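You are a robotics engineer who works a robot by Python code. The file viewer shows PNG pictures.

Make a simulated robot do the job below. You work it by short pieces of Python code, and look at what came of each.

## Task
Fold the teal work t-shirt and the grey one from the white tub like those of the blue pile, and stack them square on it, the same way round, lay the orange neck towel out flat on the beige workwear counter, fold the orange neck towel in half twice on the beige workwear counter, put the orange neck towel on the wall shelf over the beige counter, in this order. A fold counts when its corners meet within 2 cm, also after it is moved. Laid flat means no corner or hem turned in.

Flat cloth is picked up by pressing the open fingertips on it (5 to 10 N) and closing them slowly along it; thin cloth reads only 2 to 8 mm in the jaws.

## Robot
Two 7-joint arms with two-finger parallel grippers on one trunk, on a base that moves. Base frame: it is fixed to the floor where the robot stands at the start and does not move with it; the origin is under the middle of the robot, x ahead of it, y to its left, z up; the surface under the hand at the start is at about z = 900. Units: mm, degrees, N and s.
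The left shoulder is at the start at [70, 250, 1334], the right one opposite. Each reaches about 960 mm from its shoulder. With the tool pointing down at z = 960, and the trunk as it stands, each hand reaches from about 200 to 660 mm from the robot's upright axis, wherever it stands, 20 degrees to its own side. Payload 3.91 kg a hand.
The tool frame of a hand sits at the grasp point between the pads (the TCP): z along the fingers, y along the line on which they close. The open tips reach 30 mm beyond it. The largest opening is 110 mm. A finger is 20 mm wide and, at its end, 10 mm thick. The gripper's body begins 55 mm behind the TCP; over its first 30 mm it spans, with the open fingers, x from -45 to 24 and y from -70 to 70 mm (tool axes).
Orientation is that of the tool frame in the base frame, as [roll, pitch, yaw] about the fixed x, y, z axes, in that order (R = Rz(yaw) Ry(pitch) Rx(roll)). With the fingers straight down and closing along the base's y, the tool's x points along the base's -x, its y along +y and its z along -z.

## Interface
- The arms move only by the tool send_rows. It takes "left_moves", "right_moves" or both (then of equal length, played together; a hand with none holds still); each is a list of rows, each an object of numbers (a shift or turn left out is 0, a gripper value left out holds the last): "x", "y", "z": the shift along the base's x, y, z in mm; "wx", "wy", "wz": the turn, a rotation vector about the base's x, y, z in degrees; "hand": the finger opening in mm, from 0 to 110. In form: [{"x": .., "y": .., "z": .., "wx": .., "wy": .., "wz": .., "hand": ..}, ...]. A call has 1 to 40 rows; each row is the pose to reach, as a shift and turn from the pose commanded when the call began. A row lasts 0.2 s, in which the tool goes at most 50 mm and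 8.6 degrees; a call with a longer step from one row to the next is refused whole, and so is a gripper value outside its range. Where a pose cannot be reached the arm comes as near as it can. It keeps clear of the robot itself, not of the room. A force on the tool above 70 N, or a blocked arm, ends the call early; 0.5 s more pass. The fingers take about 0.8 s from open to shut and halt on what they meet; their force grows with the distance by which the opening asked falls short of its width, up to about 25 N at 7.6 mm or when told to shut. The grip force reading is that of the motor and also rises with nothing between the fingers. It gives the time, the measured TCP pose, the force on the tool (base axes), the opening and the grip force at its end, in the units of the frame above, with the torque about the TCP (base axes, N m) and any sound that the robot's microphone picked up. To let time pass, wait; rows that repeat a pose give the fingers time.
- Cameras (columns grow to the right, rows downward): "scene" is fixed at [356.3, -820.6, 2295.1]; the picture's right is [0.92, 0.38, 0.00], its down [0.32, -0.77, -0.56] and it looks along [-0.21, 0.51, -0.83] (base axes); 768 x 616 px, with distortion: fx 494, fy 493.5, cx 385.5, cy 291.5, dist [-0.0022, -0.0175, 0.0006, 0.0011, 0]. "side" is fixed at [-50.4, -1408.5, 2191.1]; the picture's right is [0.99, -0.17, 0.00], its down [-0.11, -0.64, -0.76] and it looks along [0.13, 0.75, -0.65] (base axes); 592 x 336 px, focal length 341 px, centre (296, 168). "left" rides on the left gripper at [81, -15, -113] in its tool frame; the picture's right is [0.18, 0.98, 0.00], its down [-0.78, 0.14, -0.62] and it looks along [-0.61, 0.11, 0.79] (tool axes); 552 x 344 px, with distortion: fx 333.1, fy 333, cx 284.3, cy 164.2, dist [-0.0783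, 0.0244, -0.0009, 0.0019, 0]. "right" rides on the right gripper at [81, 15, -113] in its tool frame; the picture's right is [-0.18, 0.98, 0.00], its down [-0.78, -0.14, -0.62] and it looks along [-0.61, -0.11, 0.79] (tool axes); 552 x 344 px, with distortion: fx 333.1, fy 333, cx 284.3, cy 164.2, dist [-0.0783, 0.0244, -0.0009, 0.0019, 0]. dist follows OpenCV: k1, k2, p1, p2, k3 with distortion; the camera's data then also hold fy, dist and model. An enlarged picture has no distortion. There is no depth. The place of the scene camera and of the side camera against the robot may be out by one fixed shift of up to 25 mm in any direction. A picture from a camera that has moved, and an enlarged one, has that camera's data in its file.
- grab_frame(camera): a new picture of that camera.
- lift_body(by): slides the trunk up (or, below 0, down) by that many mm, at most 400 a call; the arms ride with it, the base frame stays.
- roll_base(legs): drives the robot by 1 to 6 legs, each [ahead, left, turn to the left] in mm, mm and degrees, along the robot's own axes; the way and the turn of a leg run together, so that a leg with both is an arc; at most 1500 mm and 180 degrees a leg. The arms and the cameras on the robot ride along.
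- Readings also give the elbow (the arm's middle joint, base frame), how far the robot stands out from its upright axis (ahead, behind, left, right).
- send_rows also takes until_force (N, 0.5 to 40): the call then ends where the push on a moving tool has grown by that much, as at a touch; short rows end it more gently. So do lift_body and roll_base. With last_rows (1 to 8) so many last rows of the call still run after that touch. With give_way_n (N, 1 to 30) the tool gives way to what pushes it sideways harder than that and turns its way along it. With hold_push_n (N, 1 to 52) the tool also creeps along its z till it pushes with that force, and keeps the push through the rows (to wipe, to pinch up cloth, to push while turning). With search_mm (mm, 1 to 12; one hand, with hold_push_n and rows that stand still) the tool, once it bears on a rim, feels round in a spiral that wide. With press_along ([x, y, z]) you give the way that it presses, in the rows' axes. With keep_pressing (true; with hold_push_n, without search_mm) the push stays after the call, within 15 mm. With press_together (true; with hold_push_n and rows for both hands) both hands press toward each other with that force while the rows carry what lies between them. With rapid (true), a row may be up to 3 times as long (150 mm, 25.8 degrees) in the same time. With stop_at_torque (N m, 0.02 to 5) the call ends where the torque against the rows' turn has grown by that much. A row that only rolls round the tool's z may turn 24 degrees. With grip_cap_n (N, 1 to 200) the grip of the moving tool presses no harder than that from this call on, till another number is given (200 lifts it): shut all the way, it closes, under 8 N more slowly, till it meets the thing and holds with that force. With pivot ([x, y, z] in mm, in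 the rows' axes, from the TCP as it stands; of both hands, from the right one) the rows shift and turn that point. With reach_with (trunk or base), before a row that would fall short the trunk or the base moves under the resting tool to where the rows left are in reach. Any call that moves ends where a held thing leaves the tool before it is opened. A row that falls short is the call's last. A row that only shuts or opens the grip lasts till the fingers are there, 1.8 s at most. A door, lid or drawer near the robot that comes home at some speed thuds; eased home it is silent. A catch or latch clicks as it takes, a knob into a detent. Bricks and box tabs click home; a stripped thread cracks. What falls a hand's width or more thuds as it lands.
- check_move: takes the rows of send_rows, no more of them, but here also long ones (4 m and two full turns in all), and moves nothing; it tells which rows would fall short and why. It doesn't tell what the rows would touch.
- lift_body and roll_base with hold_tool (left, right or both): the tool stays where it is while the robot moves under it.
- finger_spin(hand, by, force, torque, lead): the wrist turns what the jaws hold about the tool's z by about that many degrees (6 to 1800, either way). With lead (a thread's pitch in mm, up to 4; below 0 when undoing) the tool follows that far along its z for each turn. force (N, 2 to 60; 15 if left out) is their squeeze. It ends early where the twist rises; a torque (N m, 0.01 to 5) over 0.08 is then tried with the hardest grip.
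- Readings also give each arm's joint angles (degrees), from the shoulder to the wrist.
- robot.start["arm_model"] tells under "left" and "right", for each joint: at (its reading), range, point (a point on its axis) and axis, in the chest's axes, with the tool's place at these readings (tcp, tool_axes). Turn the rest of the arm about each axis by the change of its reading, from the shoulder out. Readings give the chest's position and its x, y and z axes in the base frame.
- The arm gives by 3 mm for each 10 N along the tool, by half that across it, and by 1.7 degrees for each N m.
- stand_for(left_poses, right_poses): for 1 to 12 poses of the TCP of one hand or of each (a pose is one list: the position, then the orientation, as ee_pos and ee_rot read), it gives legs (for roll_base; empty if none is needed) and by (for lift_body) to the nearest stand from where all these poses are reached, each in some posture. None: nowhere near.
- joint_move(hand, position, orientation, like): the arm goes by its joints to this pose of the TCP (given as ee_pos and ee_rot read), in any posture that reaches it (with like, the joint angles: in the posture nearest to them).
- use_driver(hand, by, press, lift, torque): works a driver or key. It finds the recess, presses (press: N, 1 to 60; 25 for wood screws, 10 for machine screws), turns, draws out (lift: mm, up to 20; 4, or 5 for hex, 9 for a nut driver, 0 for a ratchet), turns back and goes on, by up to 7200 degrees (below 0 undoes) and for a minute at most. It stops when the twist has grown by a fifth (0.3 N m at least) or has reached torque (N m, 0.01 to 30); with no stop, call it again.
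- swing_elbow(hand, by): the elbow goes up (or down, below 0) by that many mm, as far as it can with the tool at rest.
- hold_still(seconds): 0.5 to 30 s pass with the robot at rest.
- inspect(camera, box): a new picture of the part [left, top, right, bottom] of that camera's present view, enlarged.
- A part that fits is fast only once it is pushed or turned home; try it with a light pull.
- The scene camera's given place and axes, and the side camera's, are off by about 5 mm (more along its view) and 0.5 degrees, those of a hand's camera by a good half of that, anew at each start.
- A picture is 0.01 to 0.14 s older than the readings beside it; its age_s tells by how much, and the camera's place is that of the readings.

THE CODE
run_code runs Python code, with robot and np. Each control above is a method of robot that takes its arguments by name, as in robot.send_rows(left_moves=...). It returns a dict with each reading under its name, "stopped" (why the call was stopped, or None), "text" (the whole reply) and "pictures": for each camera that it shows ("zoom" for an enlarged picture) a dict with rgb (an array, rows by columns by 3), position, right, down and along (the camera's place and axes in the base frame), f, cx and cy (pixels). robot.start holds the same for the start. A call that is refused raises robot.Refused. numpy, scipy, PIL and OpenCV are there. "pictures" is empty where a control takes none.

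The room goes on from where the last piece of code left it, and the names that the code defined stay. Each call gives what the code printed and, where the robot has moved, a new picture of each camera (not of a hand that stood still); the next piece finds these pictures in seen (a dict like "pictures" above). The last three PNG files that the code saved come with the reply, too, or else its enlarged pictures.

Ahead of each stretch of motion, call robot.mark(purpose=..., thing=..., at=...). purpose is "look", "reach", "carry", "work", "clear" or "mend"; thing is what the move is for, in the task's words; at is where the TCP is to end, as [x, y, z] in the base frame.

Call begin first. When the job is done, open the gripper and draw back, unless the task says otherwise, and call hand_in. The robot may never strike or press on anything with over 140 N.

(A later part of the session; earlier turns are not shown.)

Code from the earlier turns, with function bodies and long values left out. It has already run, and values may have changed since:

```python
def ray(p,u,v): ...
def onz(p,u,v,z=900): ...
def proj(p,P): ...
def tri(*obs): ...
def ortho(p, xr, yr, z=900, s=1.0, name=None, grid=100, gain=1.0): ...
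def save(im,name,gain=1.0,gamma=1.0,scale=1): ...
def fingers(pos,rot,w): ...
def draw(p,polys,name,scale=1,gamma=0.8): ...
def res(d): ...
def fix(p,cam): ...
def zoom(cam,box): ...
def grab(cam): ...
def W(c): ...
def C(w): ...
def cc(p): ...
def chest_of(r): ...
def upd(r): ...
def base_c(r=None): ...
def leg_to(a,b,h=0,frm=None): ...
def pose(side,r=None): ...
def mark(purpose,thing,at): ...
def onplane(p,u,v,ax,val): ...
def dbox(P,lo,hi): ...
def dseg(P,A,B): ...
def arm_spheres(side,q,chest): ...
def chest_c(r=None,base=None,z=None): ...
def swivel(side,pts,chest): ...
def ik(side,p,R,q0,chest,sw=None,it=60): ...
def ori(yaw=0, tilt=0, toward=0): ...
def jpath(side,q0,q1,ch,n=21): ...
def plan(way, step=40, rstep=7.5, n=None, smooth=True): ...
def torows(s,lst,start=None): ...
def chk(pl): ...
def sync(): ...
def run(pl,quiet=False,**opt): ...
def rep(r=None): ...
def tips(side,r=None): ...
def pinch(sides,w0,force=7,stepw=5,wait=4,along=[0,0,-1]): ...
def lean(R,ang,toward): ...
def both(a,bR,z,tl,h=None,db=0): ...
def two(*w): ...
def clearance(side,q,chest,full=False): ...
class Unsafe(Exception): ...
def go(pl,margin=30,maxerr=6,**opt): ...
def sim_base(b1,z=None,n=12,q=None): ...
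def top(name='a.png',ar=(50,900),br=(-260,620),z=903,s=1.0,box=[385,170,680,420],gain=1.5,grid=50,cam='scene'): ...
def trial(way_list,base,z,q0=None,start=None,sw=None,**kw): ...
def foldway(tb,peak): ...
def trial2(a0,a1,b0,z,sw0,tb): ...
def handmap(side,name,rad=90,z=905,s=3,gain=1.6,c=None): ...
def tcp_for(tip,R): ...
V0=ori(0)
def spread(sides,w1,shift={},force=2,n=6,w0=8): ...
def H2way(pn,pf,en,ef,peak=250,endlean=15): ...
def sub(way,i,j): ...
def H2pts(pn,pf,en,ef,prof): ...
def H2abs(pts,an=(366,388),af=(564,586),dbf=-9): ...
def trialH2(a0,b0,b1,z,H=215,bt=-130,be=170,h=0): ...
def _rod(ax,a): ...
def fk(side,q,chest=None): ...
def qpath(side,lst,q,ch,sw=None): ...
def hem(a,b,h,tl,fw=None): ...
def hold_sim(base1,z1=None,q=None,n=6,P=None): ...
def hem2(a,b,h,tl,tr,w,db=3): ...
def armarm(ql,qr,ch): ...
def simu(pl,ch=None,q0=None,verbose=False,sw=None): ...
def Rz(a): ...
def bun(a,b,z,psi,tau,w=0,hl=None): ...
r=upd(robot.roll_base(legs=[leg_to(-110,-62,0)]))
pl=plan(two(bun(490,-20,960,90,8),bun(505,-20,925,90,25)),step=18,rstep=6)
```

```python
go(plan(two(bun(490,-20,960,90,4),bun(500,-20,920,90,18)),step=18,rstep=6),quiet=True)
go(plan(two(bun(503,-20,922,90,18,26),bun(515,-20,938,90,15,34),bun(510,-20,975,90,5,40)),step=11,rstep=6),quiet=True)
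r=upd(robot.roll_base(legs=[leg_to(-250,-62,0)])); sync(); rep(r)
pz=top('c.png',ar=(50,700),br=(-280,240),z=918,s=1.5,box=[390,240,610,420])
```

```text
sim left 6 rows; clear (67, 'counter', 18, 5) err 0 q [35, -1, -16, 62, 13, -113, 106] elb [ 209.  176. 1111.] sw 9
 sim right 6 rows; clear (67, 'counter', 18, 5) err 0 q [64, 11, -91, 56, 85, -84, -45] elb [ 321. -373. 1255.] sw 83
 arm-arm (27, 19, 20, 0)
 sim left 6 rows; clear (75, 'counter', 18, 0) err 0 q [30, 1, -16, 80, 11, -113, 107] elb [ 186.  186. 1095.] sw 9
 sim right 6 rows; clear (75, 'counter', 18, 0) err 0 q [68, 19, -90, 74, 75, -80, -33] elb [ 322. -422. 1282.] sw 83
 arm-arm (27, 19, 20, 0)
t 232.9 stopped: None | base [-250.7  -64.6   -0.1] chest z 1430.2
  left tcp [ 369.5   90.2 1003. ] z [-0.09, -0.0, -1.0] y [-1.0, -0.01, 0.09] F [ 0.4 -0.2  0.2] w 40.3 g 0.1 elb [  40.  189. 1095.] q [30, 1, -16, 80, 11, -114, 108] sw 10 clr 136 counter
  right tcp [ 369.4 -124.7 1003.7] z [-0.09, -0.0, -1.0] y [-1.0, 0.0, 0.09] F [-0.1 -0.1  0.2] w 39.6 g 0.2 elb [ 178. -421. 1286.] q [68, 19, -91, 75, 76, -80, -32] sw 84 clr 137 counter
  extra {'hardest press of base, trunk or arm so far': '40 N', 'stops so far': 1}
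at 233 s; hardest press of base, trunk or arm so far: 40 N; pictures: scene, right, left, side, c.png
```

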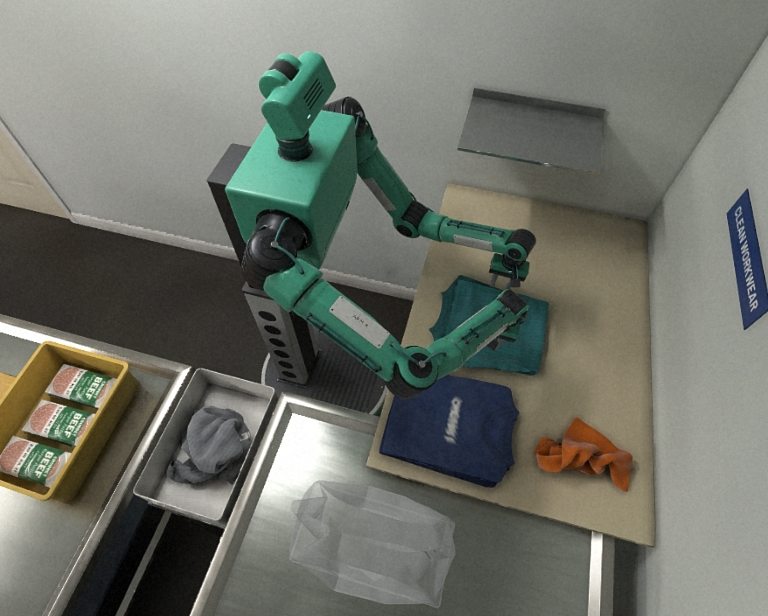

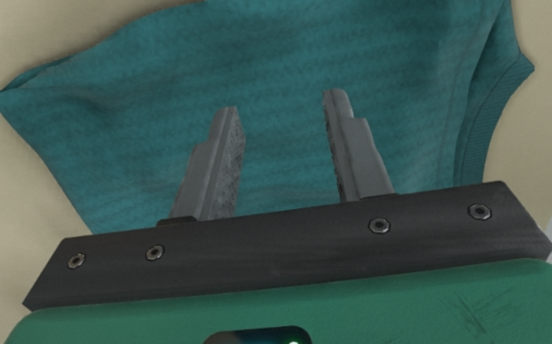

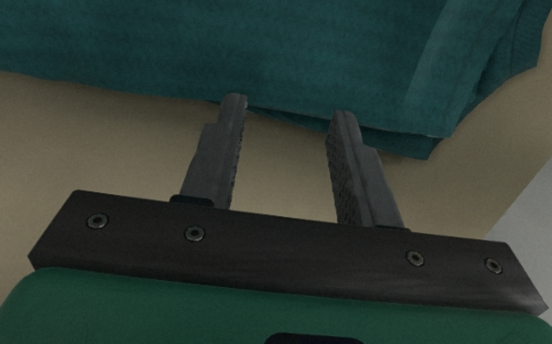

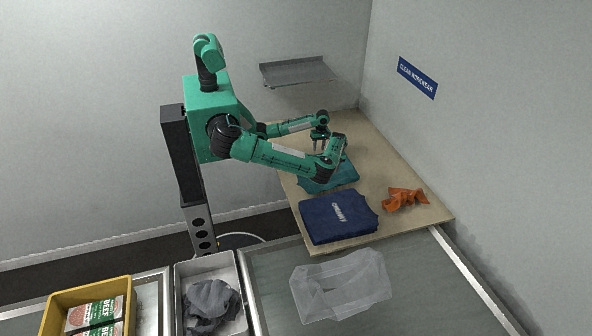

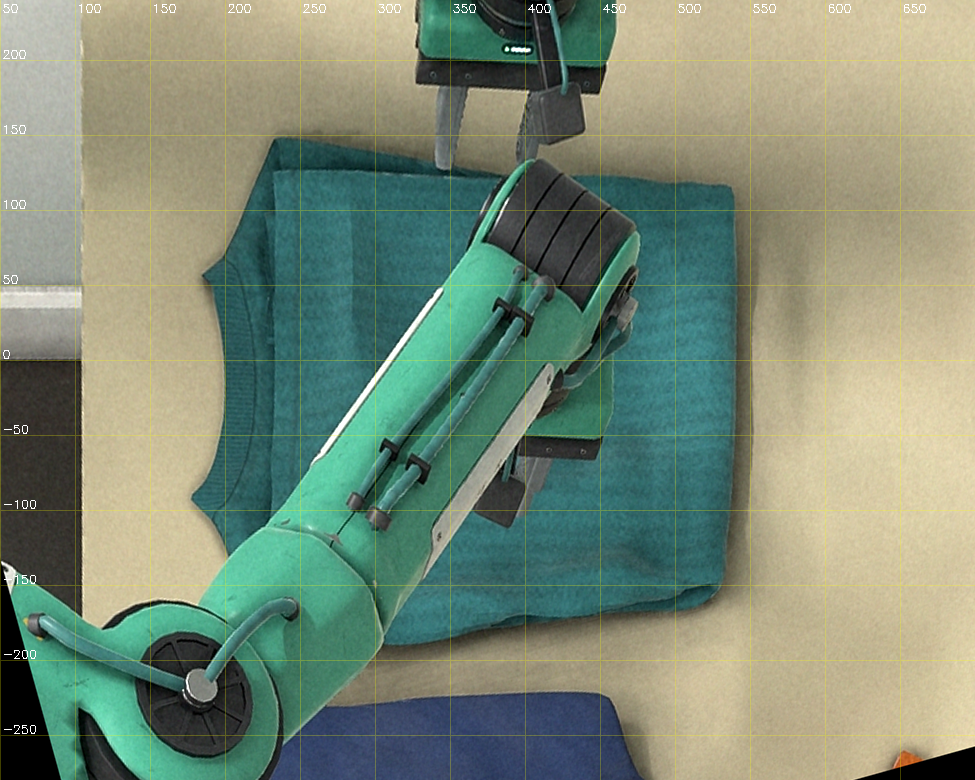

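```python
mark('mend','teal work t-shirt',[250,-30,946])
pl=plan({'left':[([250,112,985],V0,40)],'right':[([245,-172,985],V0,40)]},step=25,rstep=8); go(pl)
hl=zoom('left',[130,0,450,200]);hr=zoom('right',[130,0,450,200]); save(np.hstack([np.clip(hl['rgb']*1.5,0,255),hr['rgb']*1.1]),'a.png',1.0,0.75)
sc=zoom('scene',[410,255,500,385]); save(sc,'b.png',1.3,0.75,1.3)
```

```text
sim left 12 rows; clear (119, 'counter', 17, 11) err 0 q [21, 24, -36, 105, 32, -106, 41] elb [ -30.  338. 1089.] sw 36
 sim right 12 rows; clear (92, 'pile', 18, 11) err 0 q [56, 33, -86, 103, 58, -82, 71] elb [ 110. -512. 1235.] sw 77
 arm-arm (31, 19, 20, 0)
t 236.4 stopped: None | base [-250.5  -64.6   -0.1] chest z 1429.6
  left tcp [248.1 110.9 986.7] z [-0.0, -0.0, -1.0] y [-0.0, 1.0, -0.0] F [ 0.2 -0.1  0.7] w 40.3 g 0.0 elb [ -34.  339. 1088.] q [20, 24, -36, 106, 32, -107, 41] sw 36 clr 122 counter
  right tcp [ 242.6 -171.7  986.5] z [-0.0, -0.0, -1.0] y [-0.01, 1.0, -0.0] F [0.1 0.4 0.1] w 39.6 g 0.1 elb [ 107. -513. 1235.] q [55, 33, -86, 104, 58, -83, 71] sw 77 clr 95 pile
  extra {'hardest press of base, trunk or arm so far': '40 N', 'stops so far': 1}
at 236 s; hardest press of base, trunk or arm so far: 40 N; pictures: scene, right, left, side, a.png, b.png
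```

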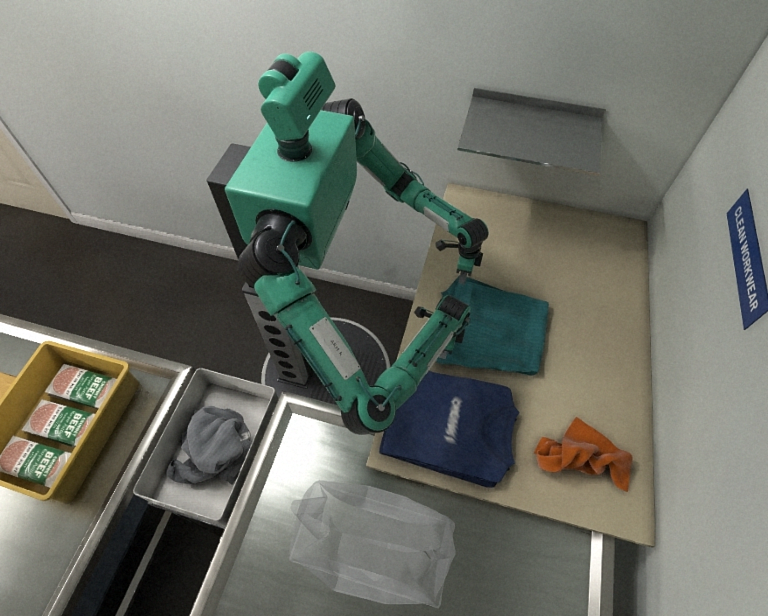

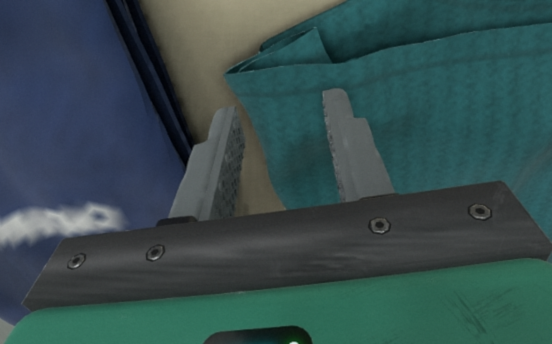

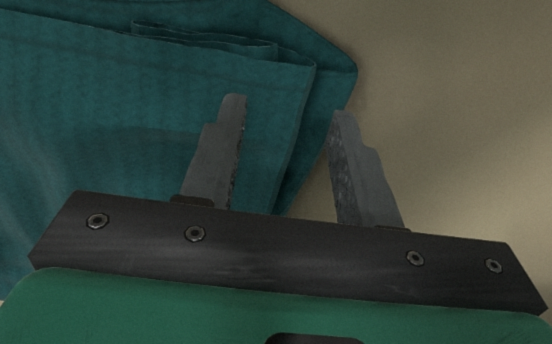

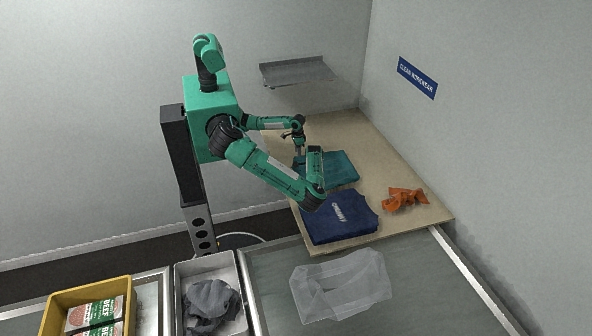

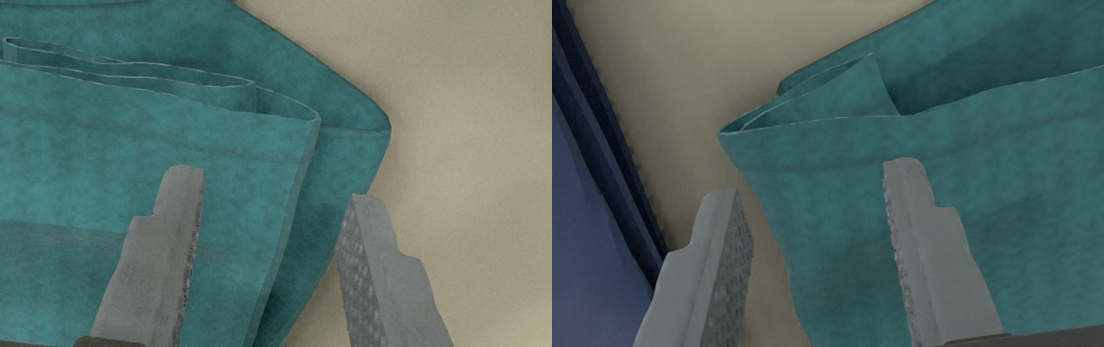

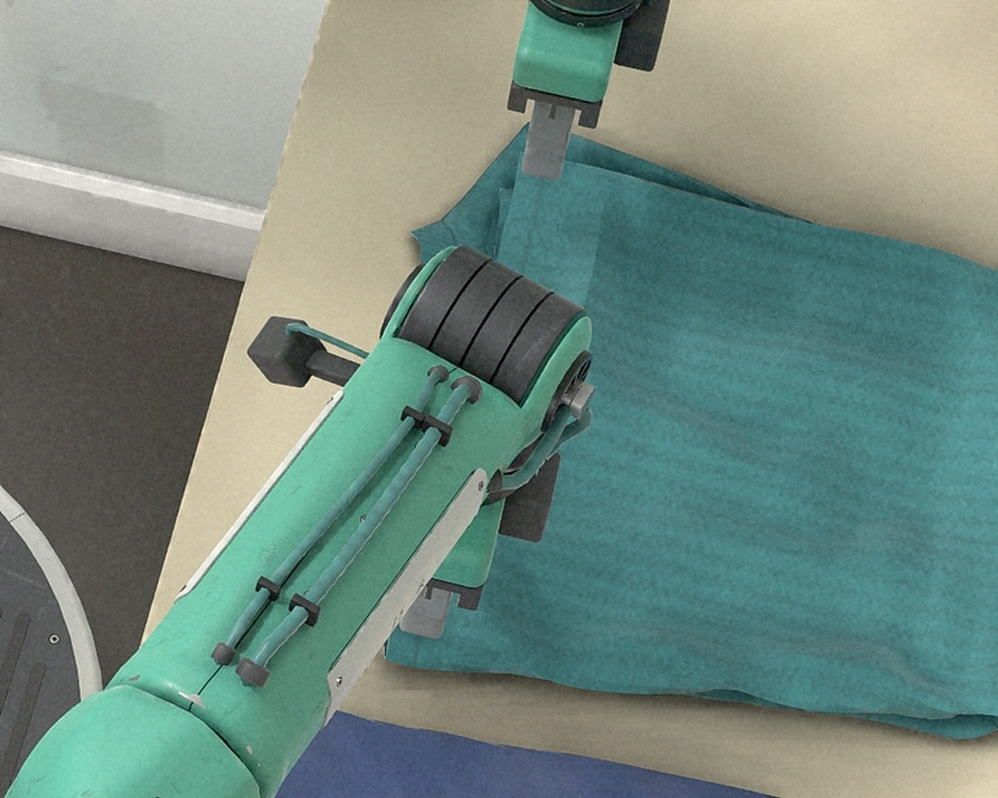

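```python
rep()
```

```text
t 236.4 stopped: None | base [-250.5  -64.6   -0.1] chest z 1429.6
  left tcp [248.1 110.9 986.7] z [-0.0, -0.0, -1.0] y [-0.0, 1.0, -0.0] F [ 0.2 -0.1  0.7] w 40.3 g 0.0 elb [ -34.  339. 1088.] q [20, 24, -36, 106, 32, -107, 41] sw 36 clr 122 counter
  right tcp [ 242.6 -171.7  986.5] z [-0.0, -0.0, -1.0] y [-0.01, 1.0, -0.0] F [0.1 0.4 0.1] w 39.6 g 0.1 elb [ 107. -513. 1235.] q [55, 33, -86, 104, 58, -83, 71] sw 77 clr 95 pile
  extra {'hardest press of base, trunk or arm so far': '40 N', 'stops so far': 1}
at 236 s; hardest press of base, trunk or arm so far: 40 N; pictures: none, as the robot has not moved
```

```python
p=top('a.png',ar=(50,900),br=(-560,400),s=1.0,box=[385,170,720,480])
save(grab('left'),'l.png',gain=1.4,scale=1.6); save(grab('right'),'r.png',gain=1.4,scale=1.6)
```

```text
at 236 s; hardest press of base, trunk or arm so far: 40 N; pictures: a.png, l.png, r.png
```

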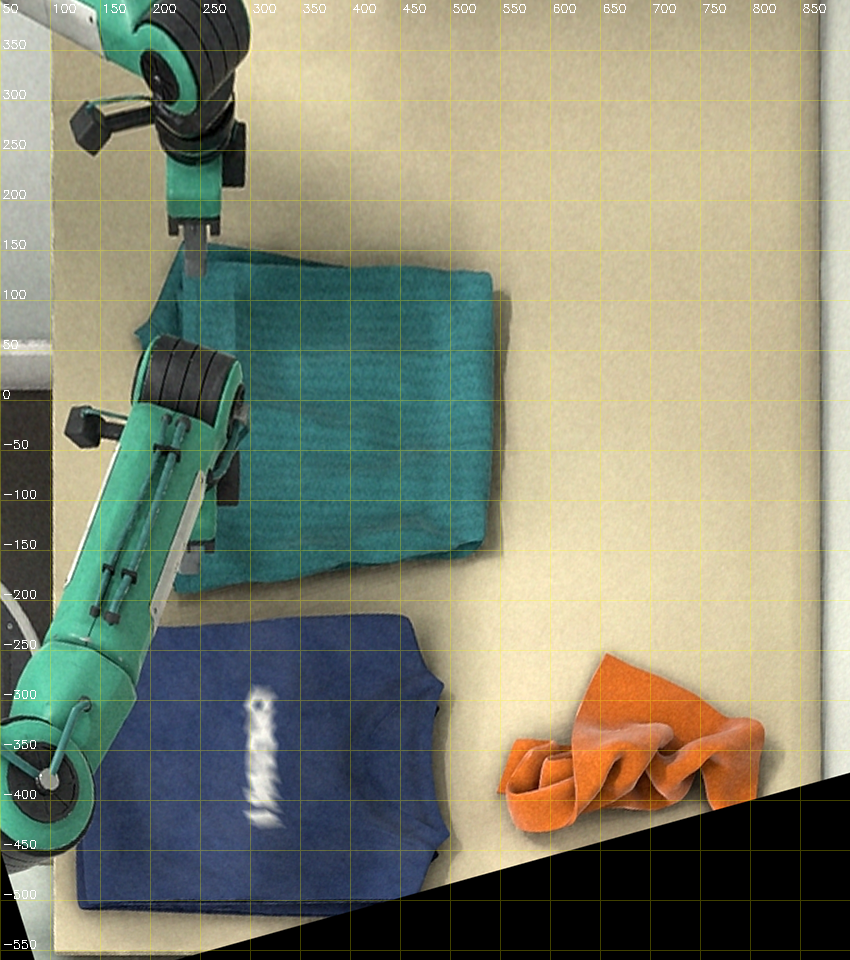

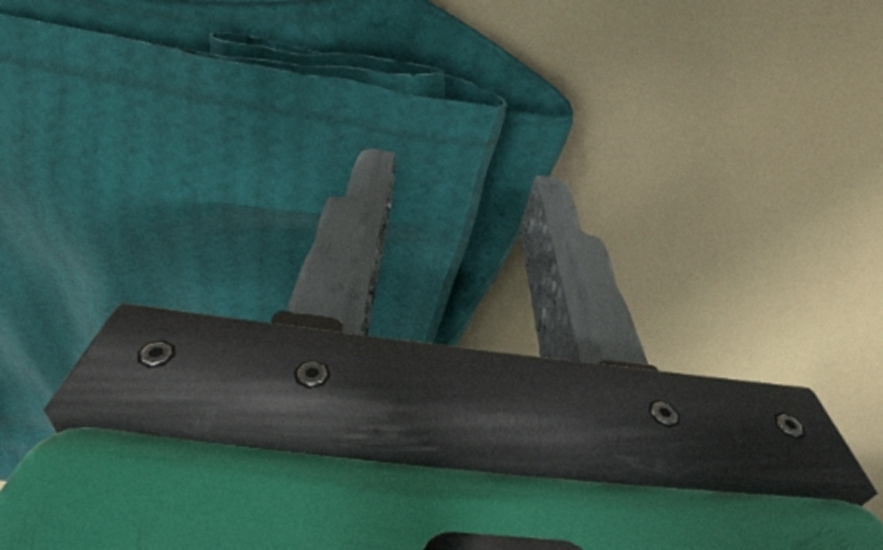

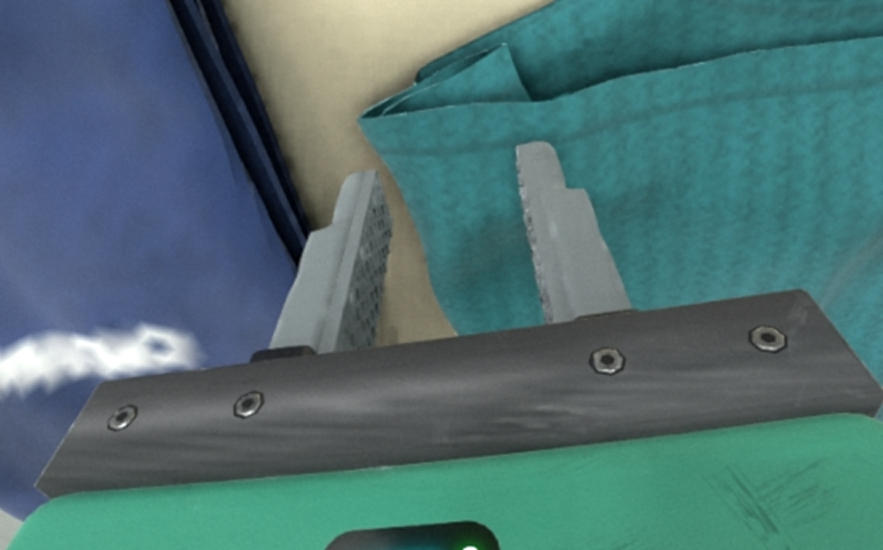

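```python
pl_=handmap('left','l.png',rad=90,z=918,s=4,c=[250,100,0]); pr_=handmap('right','r.png',rad=90,z=914,s=4,c=[250,-165,0])
ps=zoom('side',[290,60,400,140]); save(ps,'s.png',gain=1.4)
for s in ('left','right'): print(s,[j['range'] for j in robot.start['arm_model'][s]['joints']] if 'joints' in robot.start['arm_model'][s] else robot.start['arm_model'][s].keys())
```

```text
left tips [248.1 110.8 956.7]
right tips [ 242.6 -171.8  956.5]
left dict_keys(['at', 'range', 'point', 'axis', 'slides', 'tcp', 'tool_axes'])
right dict_keys(['at', 'range', 'point', 'axis', 'slides', 'tcp', 'tool_axes'])
at 236 s; hardest press of base, trunk or arm so far: 40 N; pictures: l.png, r.png, s.png
```

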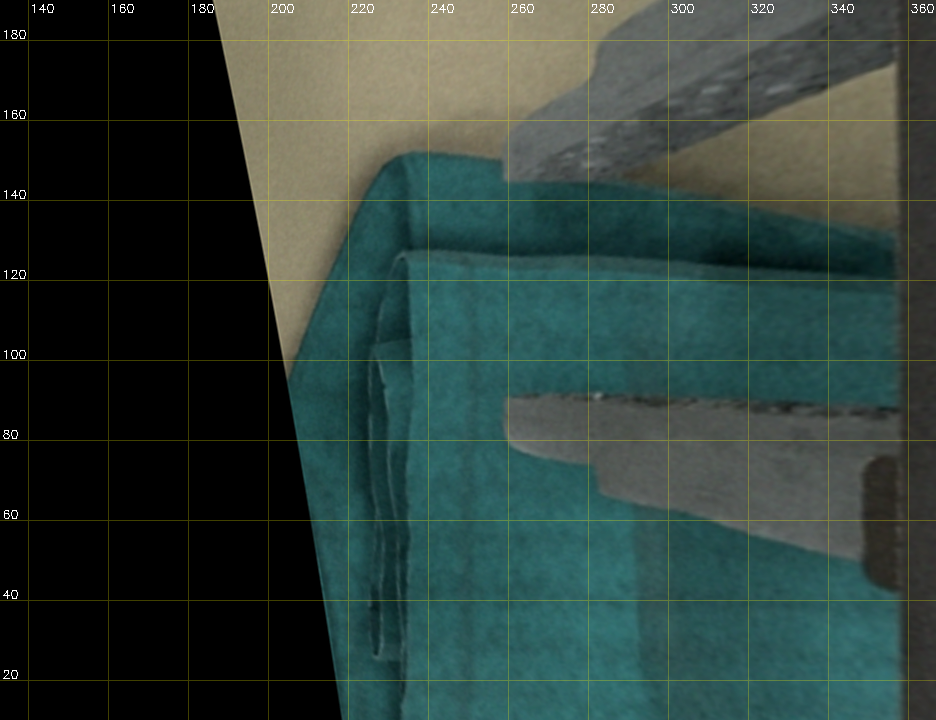

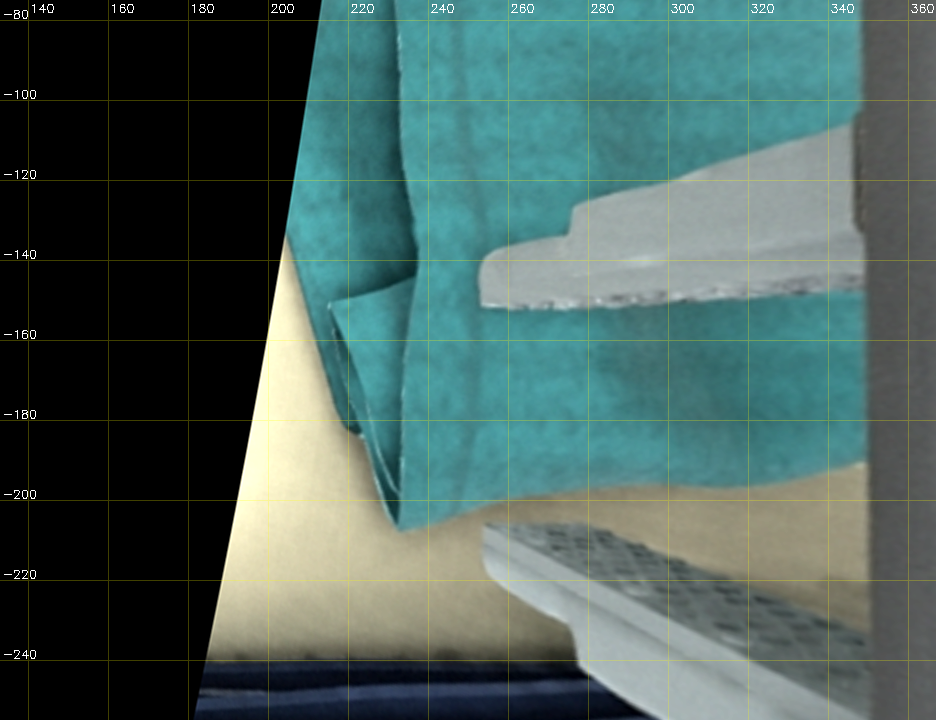

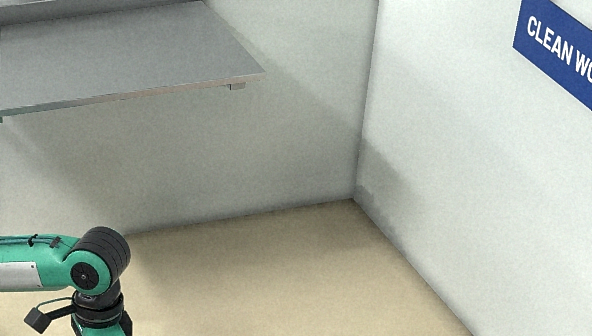

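```python
mark('mend','teal work t-shirt',[251,113,946])
pl=plan(two((([251,113,965],V0,40),([251,-185,965],V0,40)),(([251,113,946],V0,40),([251,-185,945],V0,40))),step=22)
r=go(pl,margin=10)
save(r['pictures']['left'],'l.png',gain=1.4,scale=1.6); save(r['pictures']['right'],'r.png',gain=1.4,scale=1.6)
print(robot.start['arm_model']['left']['range'],robot.start['arm_model']['right']['range'])
```

```text
sim left 3 rows; clear (80, 'counter', 17, 2) err 0 q [19, 23, -37, 100, 30, -101, 39] elb [ -40.  336. 1084.] sw 37
 sim right 3 rows; clear (51, 'pile', 18, 2) err 0 q [53, 33, -87, 98, 57, -78, 68] elb [ 100. -512. 1222.] sw 78
t 237.4 stopped: None | base [-250.5  -64.6   -0.1] chest z 1429.6
  left tcp [251.6 113.7 945.5] z [-0.0, -0.0, -1.0] y [-0.0, 1.0, -0.0] F [0.6 0.  0.2] w 40.3 g 0.0 elb [ -43.  337. 1084.] q [19, 24, -37, 101, 30, -101, 39] sw 37 clr 82 counter
  right tcp [ 251.4 -185.   945.1] z [0.0, 0.0, -1.0] y [0.01, 1.0, 0.0] F [-0.1  0.1  0.8] w 39.6 g 0.4 elb [  97. -514. 1221.] q [53, 33, -86, 99, 56, -78, 68] sw 78 clr 53 pile
  extra {'hardest press of base, trunk or arm so far': '40 N', 'stops so far': 1}
Traceback (most recent call last):
  File "code96", line 4, in <module>
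    save(r['pictures']['left'],'l.png',gain=1.4,scale=1.6); save(r['pictures']['right'],'r.png',gain=1.4,scale=1.6)
         ~~~~~~~~~~~~~^^^^^^^^
KeyError: 'left'
at 237 s; hardest press of base, trunk or arm so far: 40 N; pictures: scene, right, left, side
```

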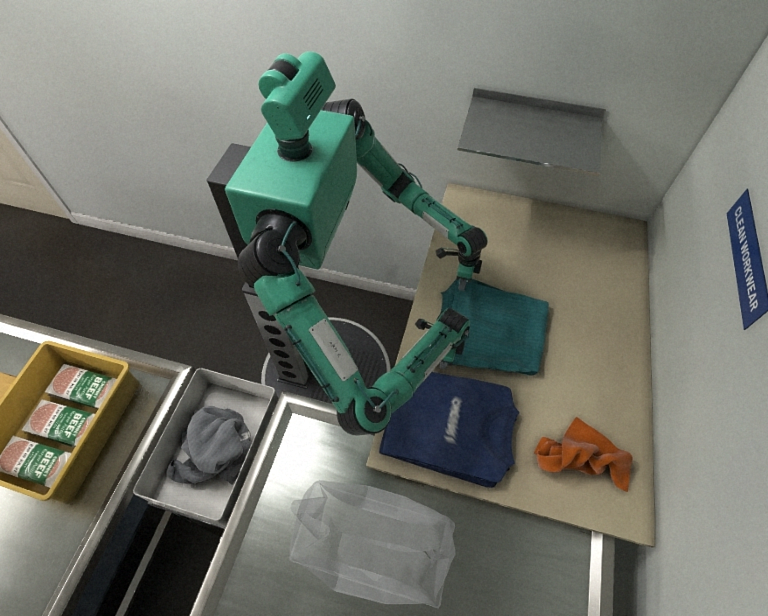

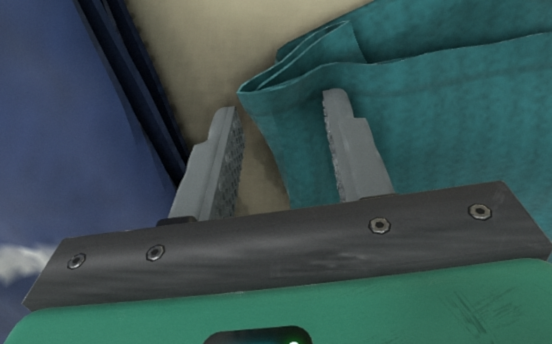

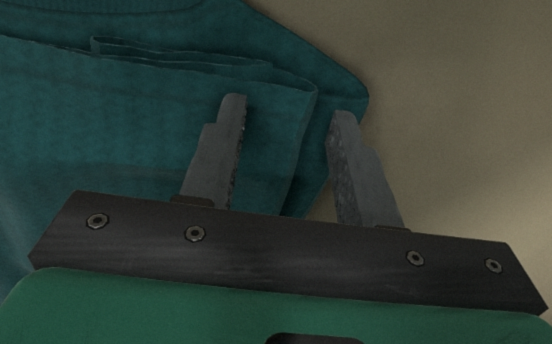

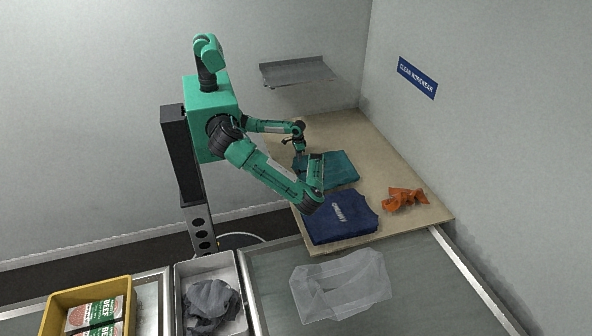

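```python
save(zoom('left',[150,20,420,188]),'l.png',gain=2.0,scale=1.7); save(zoom('right',[150,20,420,188]),'r.png',gain=1.4,scale=1.7)
print(robot.start['arm_model']['left']['range'],robot.start['arm_model']['right']['range'])
```

```text
[[-66.0, 170.0], [-23.0, 147.0], [-147.0, 147.0], [2.0, 144.0], [-164.0, 164.0], [-115.0, 115.0], [-172.0, 172.0]] [[-66.0, 170.0], [-23.0, 147.0], [-147.0, 147.0], [2.0, 144.0], [-164.0, 164.0], [-115.0, 115.0], [-172.0, 172.0]]
at 237 s; hardest press of base, trunk or arm so far: 40 N; pictures: l.png, r.png
```

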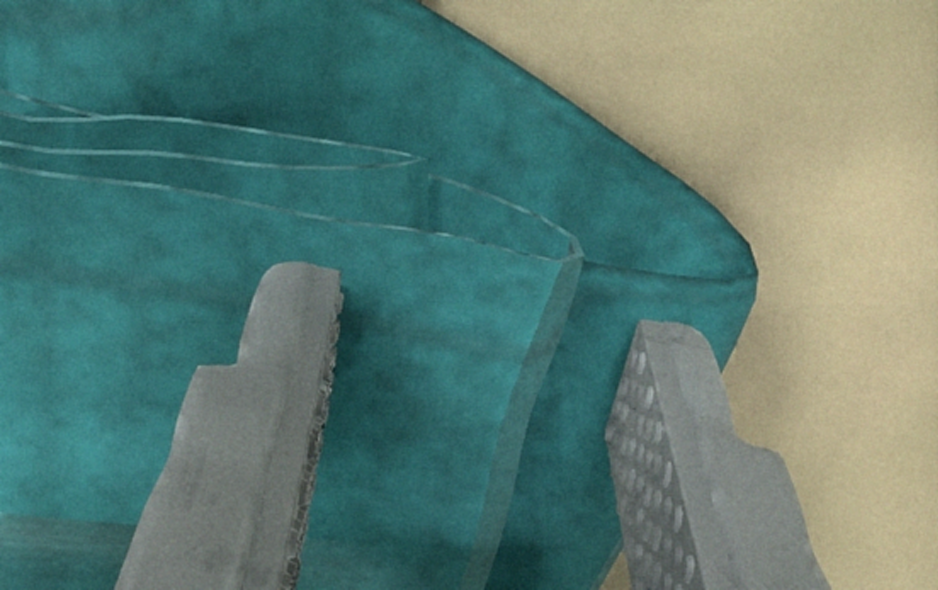

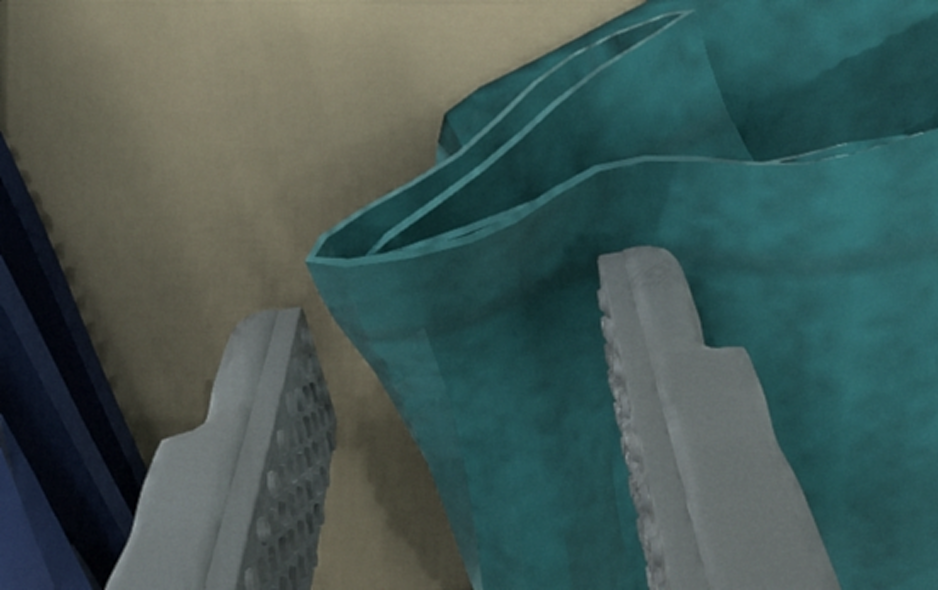

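```python
pl=plan(two((([251,113,940.5],V0,40),([251,-185,943],V0,40))),step=3)
r=go(pl,margin=10)
save(zoom('left',[150,20,420,188]),'l0.png',gain=2.0,scale=1.7)
if max(abs(C(r[s+'_ft_force'])[2]) for s in ('left','right'))<8:
    rows=[{'hand':float(w)} for w in (34,28,22,16,10,4,0,0)]
    r=upd(robot.send_rows(left_moves=rows,right_moves=rows)); sync(); rep()
    save(zoom('left',[150,20,420,188]),'l.png',gain=2.0,scale=1.7); save(zoom('right',[150,20,420,188]),'r.png',gain=1.4,scale=1.7)
```

```text
sim left 2 rows; clear (75, 'counter', 18, 1) err 0 q [19, 23, -38, 99, 30, -100, 39] elb [ -42.  335. 1083.] sw 37
 sim right 2 rows; clear (49, 'pile', 18, 1) err 0 q [53, 33, -86, 98, 56, -78, 68] elb [  98. -511. 1220.] sw 78
t 238.3 stopped: None | base [-250.5  -64.6   -0.1] chest z 1429.6
  left tcp [250.3 112.9 941.2] z [0.01, 0.0, -1.0] y [-0.0, 1.0, 0.0] F [0.3 0.2 0.7] w 40.3 g 0.1 elb [ -45.  337. 1083.] q [19, 24, -38, 100, 30, -100, 39] sw 37 clr 77 counter
  right tcp [ 250.8 -185.   942.9] z [0.0, 0.0, -1.0] y [0.01, 1.0, 0.0] F [0.1 0.5 1.5] w 39.6 g 0.4 elb [  96. -513. 1220.] q [52, 33, -86, 99, 56, -78, 68] sw 77 clr 51 pile
  extra {'hardest press of base, trunk or arm so far': '40 N', 'stops so far': 1}
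t 241.7 stopped: None | base [-250.5  -64.6   -0.1] chest z 1429.6
  left tcp [250.4 113.  940.9] z [0.01, -0.0, -1.0] y [0.0, 1.0, -0.0] F [ 0.4 -1.7  1.3] w 2.2 g 24.7 elb [ -46.  337. 1083.] q [19, 24, -38, 100, 30, -100, 39] sw 37 clr 76 counter
  right tcp [ 251.  -184.9  943.2] z [0.0, -0.0, -1.0] y [-0.0, 1.0, -0.0] F [-0.3  1.6  1.2] w 4.1 g 24.7 elb [  96. -513. 1220.] q [52, 33, -86, 98, 56, -78, 68] sw 77 clr 50 pile
  extra {'left_mean force': [0.41, -0.55, 1.02], 'right_mean force': [-0.24, 1.23, 1.26], 'hardest press of base, trunk or arm so far': '40 N', 'stops so far': 1}
at 242 s; hardest press of base, trunk or arm so far: 40 N; pictures: scene, right, left, side, l0.png, l.png, r.png
```

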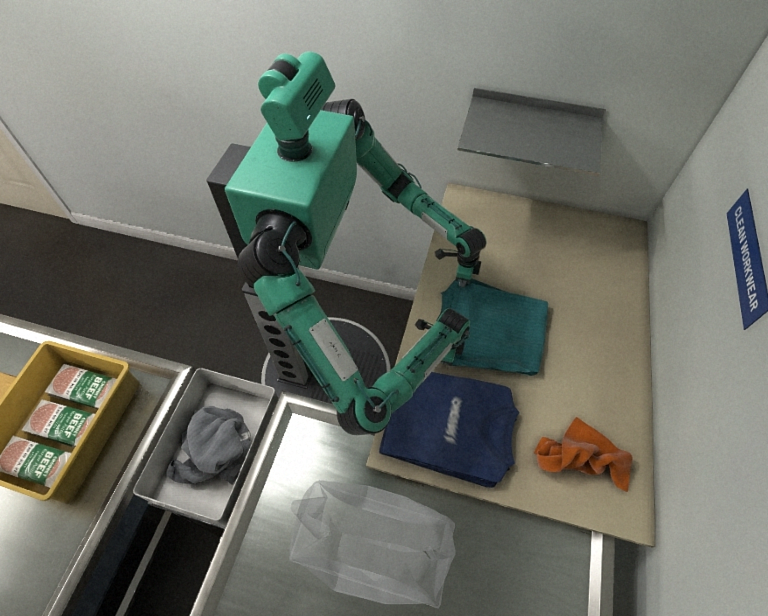

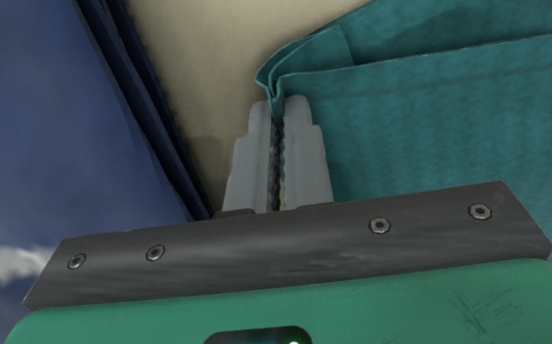

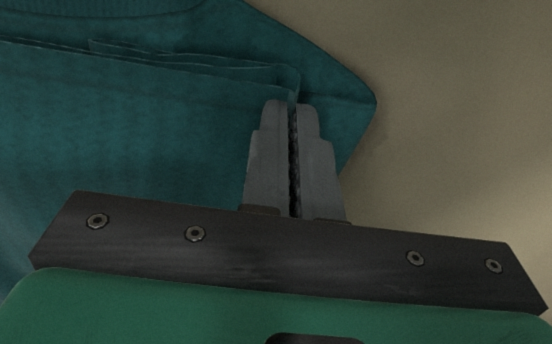

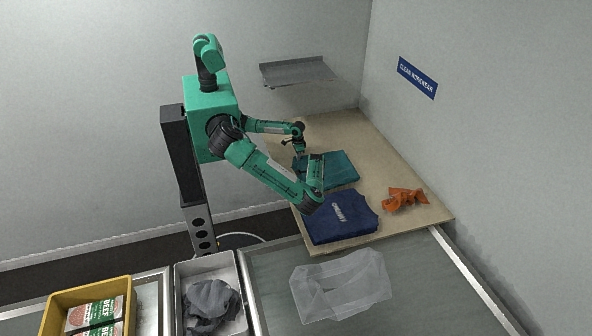

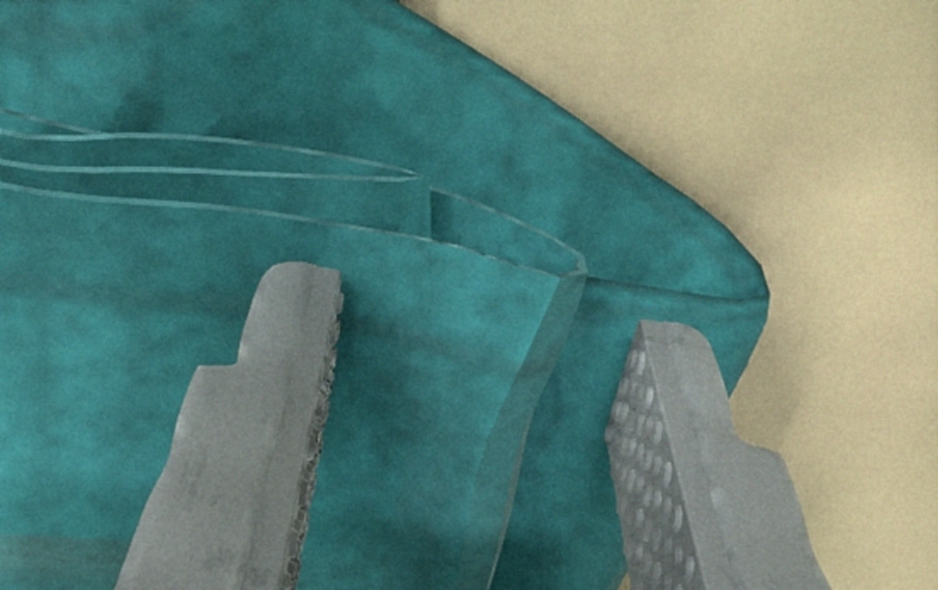

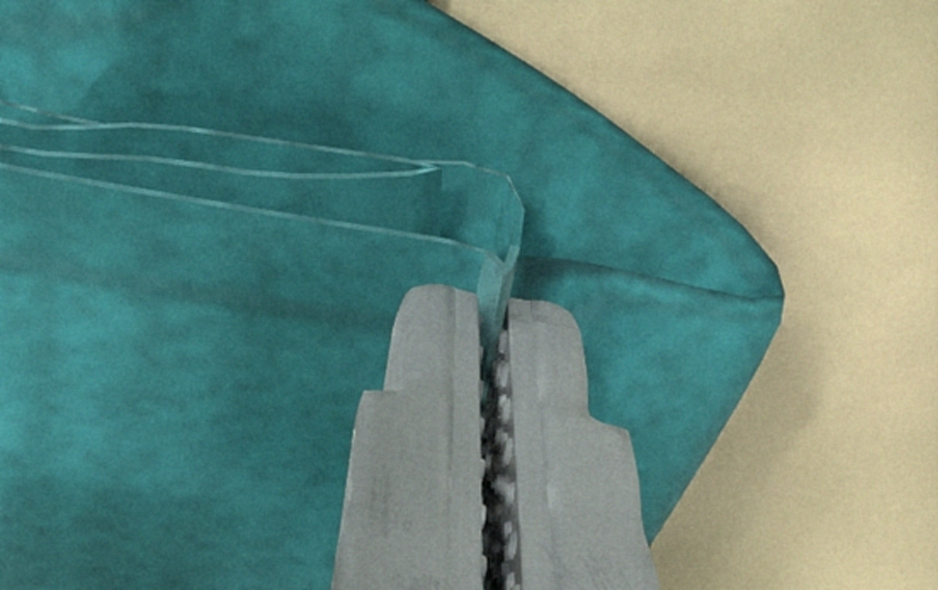

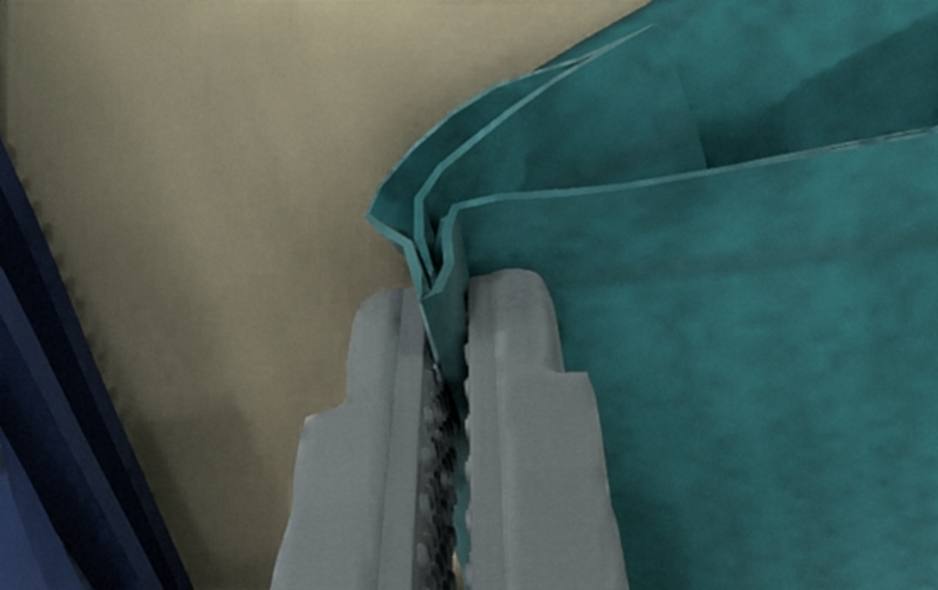

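```python
def hp(a,b,z,yaw,tilt=0,toward=0,w=0):
    R=ori(yaw,tilt,toward); return (tcp_for([a,b,z],R),R,w)
bl,br=128,-160
slide=two((hp(245,115,914,0),hp(245,-165,920,0)),(hp(240,116,907,0),hp(240,-160,908,0)),(hp(148,bl,907,0),hp(148,-148,908,0)))
br=-155
up=two((hp(158,bl,960,15,5),hp(158,br+3,960,-15,5)),(hp(205,bl,1050,50,22),hp(205,br,1050,-50,22)),(hp(320,bl,1125,90,35),hp(320,br,1125,-90,35)))
dn=two((hp(620,bl,1080,120,32),hp(620,br,1080,-120,32)),(hp(715,bl,985,155,28),hp(715,br,985,-155,28)),(hp(760,bl,920,175,25),hp(760,br,920,-175,25)))
for z in (1430,1380):
    print('z',z)
    q0=None
    if z!=1430: q0,mc,me=hold_sim(base_c(),z); print(mc,me)
    q=trial([slide,up],base_c(),z,q0)
    sim_base([-40,-64,0],z,q=q)
    q=trial([dn],[-40,-64,0],z,q)
```

```text
z 1430
 sim left 4 rows; clear (71, 'counter', 18, 1) err 0 q [7, 30, -37, 114, 28, -100, 44] elb [-124.  376. 1083.] sw 39
 sim right 4 rows; clear (49, 'pile', 18, 1) err 0 q [48, 31, -90, 110, 48, -82, 81] elb [  77. -506. 1193.] sw 72
 sim left 13 rows; clear (98, 'counter', 17, 0) err 0 q [15, 5, -13, 124, 0, -103, 104] elb [ -59.  218. 1050.] sw 9
 sim right 13 rows; clear (75, 'pile', 18, 0) err 0 q [47, 29, -62, 119, 24, -98, 157] elb [  86. -491. 1191.] sw 57
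 arm-arm (51, 19, 19, 11)
 sim base {'left': (86, 'counter', 7, np.float64(0.82)), 'right': (199, 'pile', 7, np.float64(0.27))}
 sim left 12 rows; clear (63, 'fwall', 19, 11) err 0 q [40, -12, 15, 51, -17, -64, 171] elb [ 298.  109. 1144.] sw -21
 sim right 12 rows; clear (59, 'fwall', 19, 11) err 44 q [45, -22, 30, 45, -37, -58, 171] elb [ 306. -173. 1178.] sw -40
 arm-arm (55, 19, 19, 0)
z 1380
(49, 'right', 'pile', 18) 0
 sim left 4 rows; clear (71, 'counter', 18, 1) err 0 q [9, 30, -35, 120, 31, -107, 46] elb [-111.  377. 1036.] sw 38
 sim right 4 rows; clear (49, 'pile', 18, 0) err 0 q [51, 32, -88, 115, 52, -87, 83] elb [  89. -512. 1162.] sw 72
 sim left 13 rows; clear (98, 'counter', 17, 0) err 2 q [23, 12, -18, 126, 8, -110, 113] elb [  -9.  266. 1028.] sw 18
 sim right 13 rows; clear (75, 'pile', 18, 0) err 0 q [53, 28, -61, 121, 30, -102, 158] elb [ 110. -490. 1171.] sw 58
 arm-arm (51, 19, 19, 11)
 sim base {'left': (64, 'counter', 7, np.float64(0.55)), 'right': (179, 'pile', 7, np.float64(0.09))}
 sim left 12 rows; clear (63, 'fwall', 19, 11) err 0 q [40, -12, 12, 58, -15, -72, 171] elb [ 298.  109. 1094.] sw -18
 sim right 12 rows; clear (59, 'fwall', 19, 11) err 42 q [44, -22, 22, 53, -32, -66, 171] elb [ 301. -171. 1123.] sw -34
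 arm-arm (55, 19, 19, 0)
at 242 s; hardest press of base, trunk or arm so far: 40 N; pictures: none, as the robot has not moved
```

```python
mark('mend','teal work t-shirt',[148,128,938])
r=go(plan(two((hp(249,114,914,0),hp(249,-165,921,0)),(hp(246,115,908,0),hp(246,-160,910,0))),step=15),margin=10,quiet=True)
rep()
d=W([-98,12,0]); rows=[{'hand':0.}]*2+[dict(x=float(d[0]*t),y=float(d[1]*t),z=0.) for t in (0.1,0.3,0.5,0.7,0.9,1)]
r=upd(robot.send_rows(left_moves=rows,right_moves=rows,hold_push_n=4,press_along=[0,0,-1])); sync(); rep()
p=top('a.png',ar=(50,700),br=(-300,250),s=1.4,box=[385,220,620,420])
```

```text
sim left 3 rows; clear (72, 'counter', 18, 2) err 0 q [18, 24, -38, 100, 30, -100, 39] elb [ -47.  338. 1083.] sw 37
 sim right 3 rows; clear (49, 'pile', 18, 2) err 0 q [52, 30, -87, 97, 55, -79, 70] elb [ 105. -493. 1212.] sw 76
t 242.8 stopped: None | base [-250.5  -64.6   -0.1] chest z 1430.3
  left tcp [245.7 115.1 939. ] z [0.01, 0.01, -1.0] y [0.0, 1.0, 0.01] F [ 1.1 -0.4  2.4] w 2.2 g 24.8 elb [ -49.  339. 1083.] q [18, 24, -38, 101, 30, -100, 39] sw 37 clr 74 counter
  right tcp [ 246.1 -160.4  941.9] z [0.0, -0.0, -1.0] y [0.0, 1.0, -0.0] F [ 0.8 -1.4  6.7] w 4.1 g 24.6 elb [ 106. -494. 1215.] q [53, 30, -87, 98, 55, -79, 70] sw 76 clr 53 pile
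  extra {'hardest press of base, trunk or arm so far': '40 N', 'stops so far': 1}
t 245.2 stopped: None | base [-250.5  -64.6   -0.1] chest z 1430.1
  left tcp [148.  127.1 936.8] z [-0.0, 0.0, -1.0] y [0.0, 1.0, 0.0] F [0.9 0.1 3.3] w 2.2 g 25.0 elb [-123.  376. 1081.] q [6, 30, -37, 115, 28, -100, 44] sw 38 clr 72 counter
  right tcp [ 148.1 -148.   941.8] z [0.0, -0.0, -1.0] y [-0.0, 1.0, -0.0] F [ 0.5 -0.3  5. ] w 4.1 g 25.1 elb [  77. -507. 1192.] q [47, 32, -89, 111, 48, -83, 82] sw 72 clr 57 pile
  extra {'hardest press of base, trunk or arm so far': '40 N', 'stops so far': 1}
at 245 s; hardest press of base, trunk or arm so far: 40 N; pictures: scene, right, left, side, a.png
```

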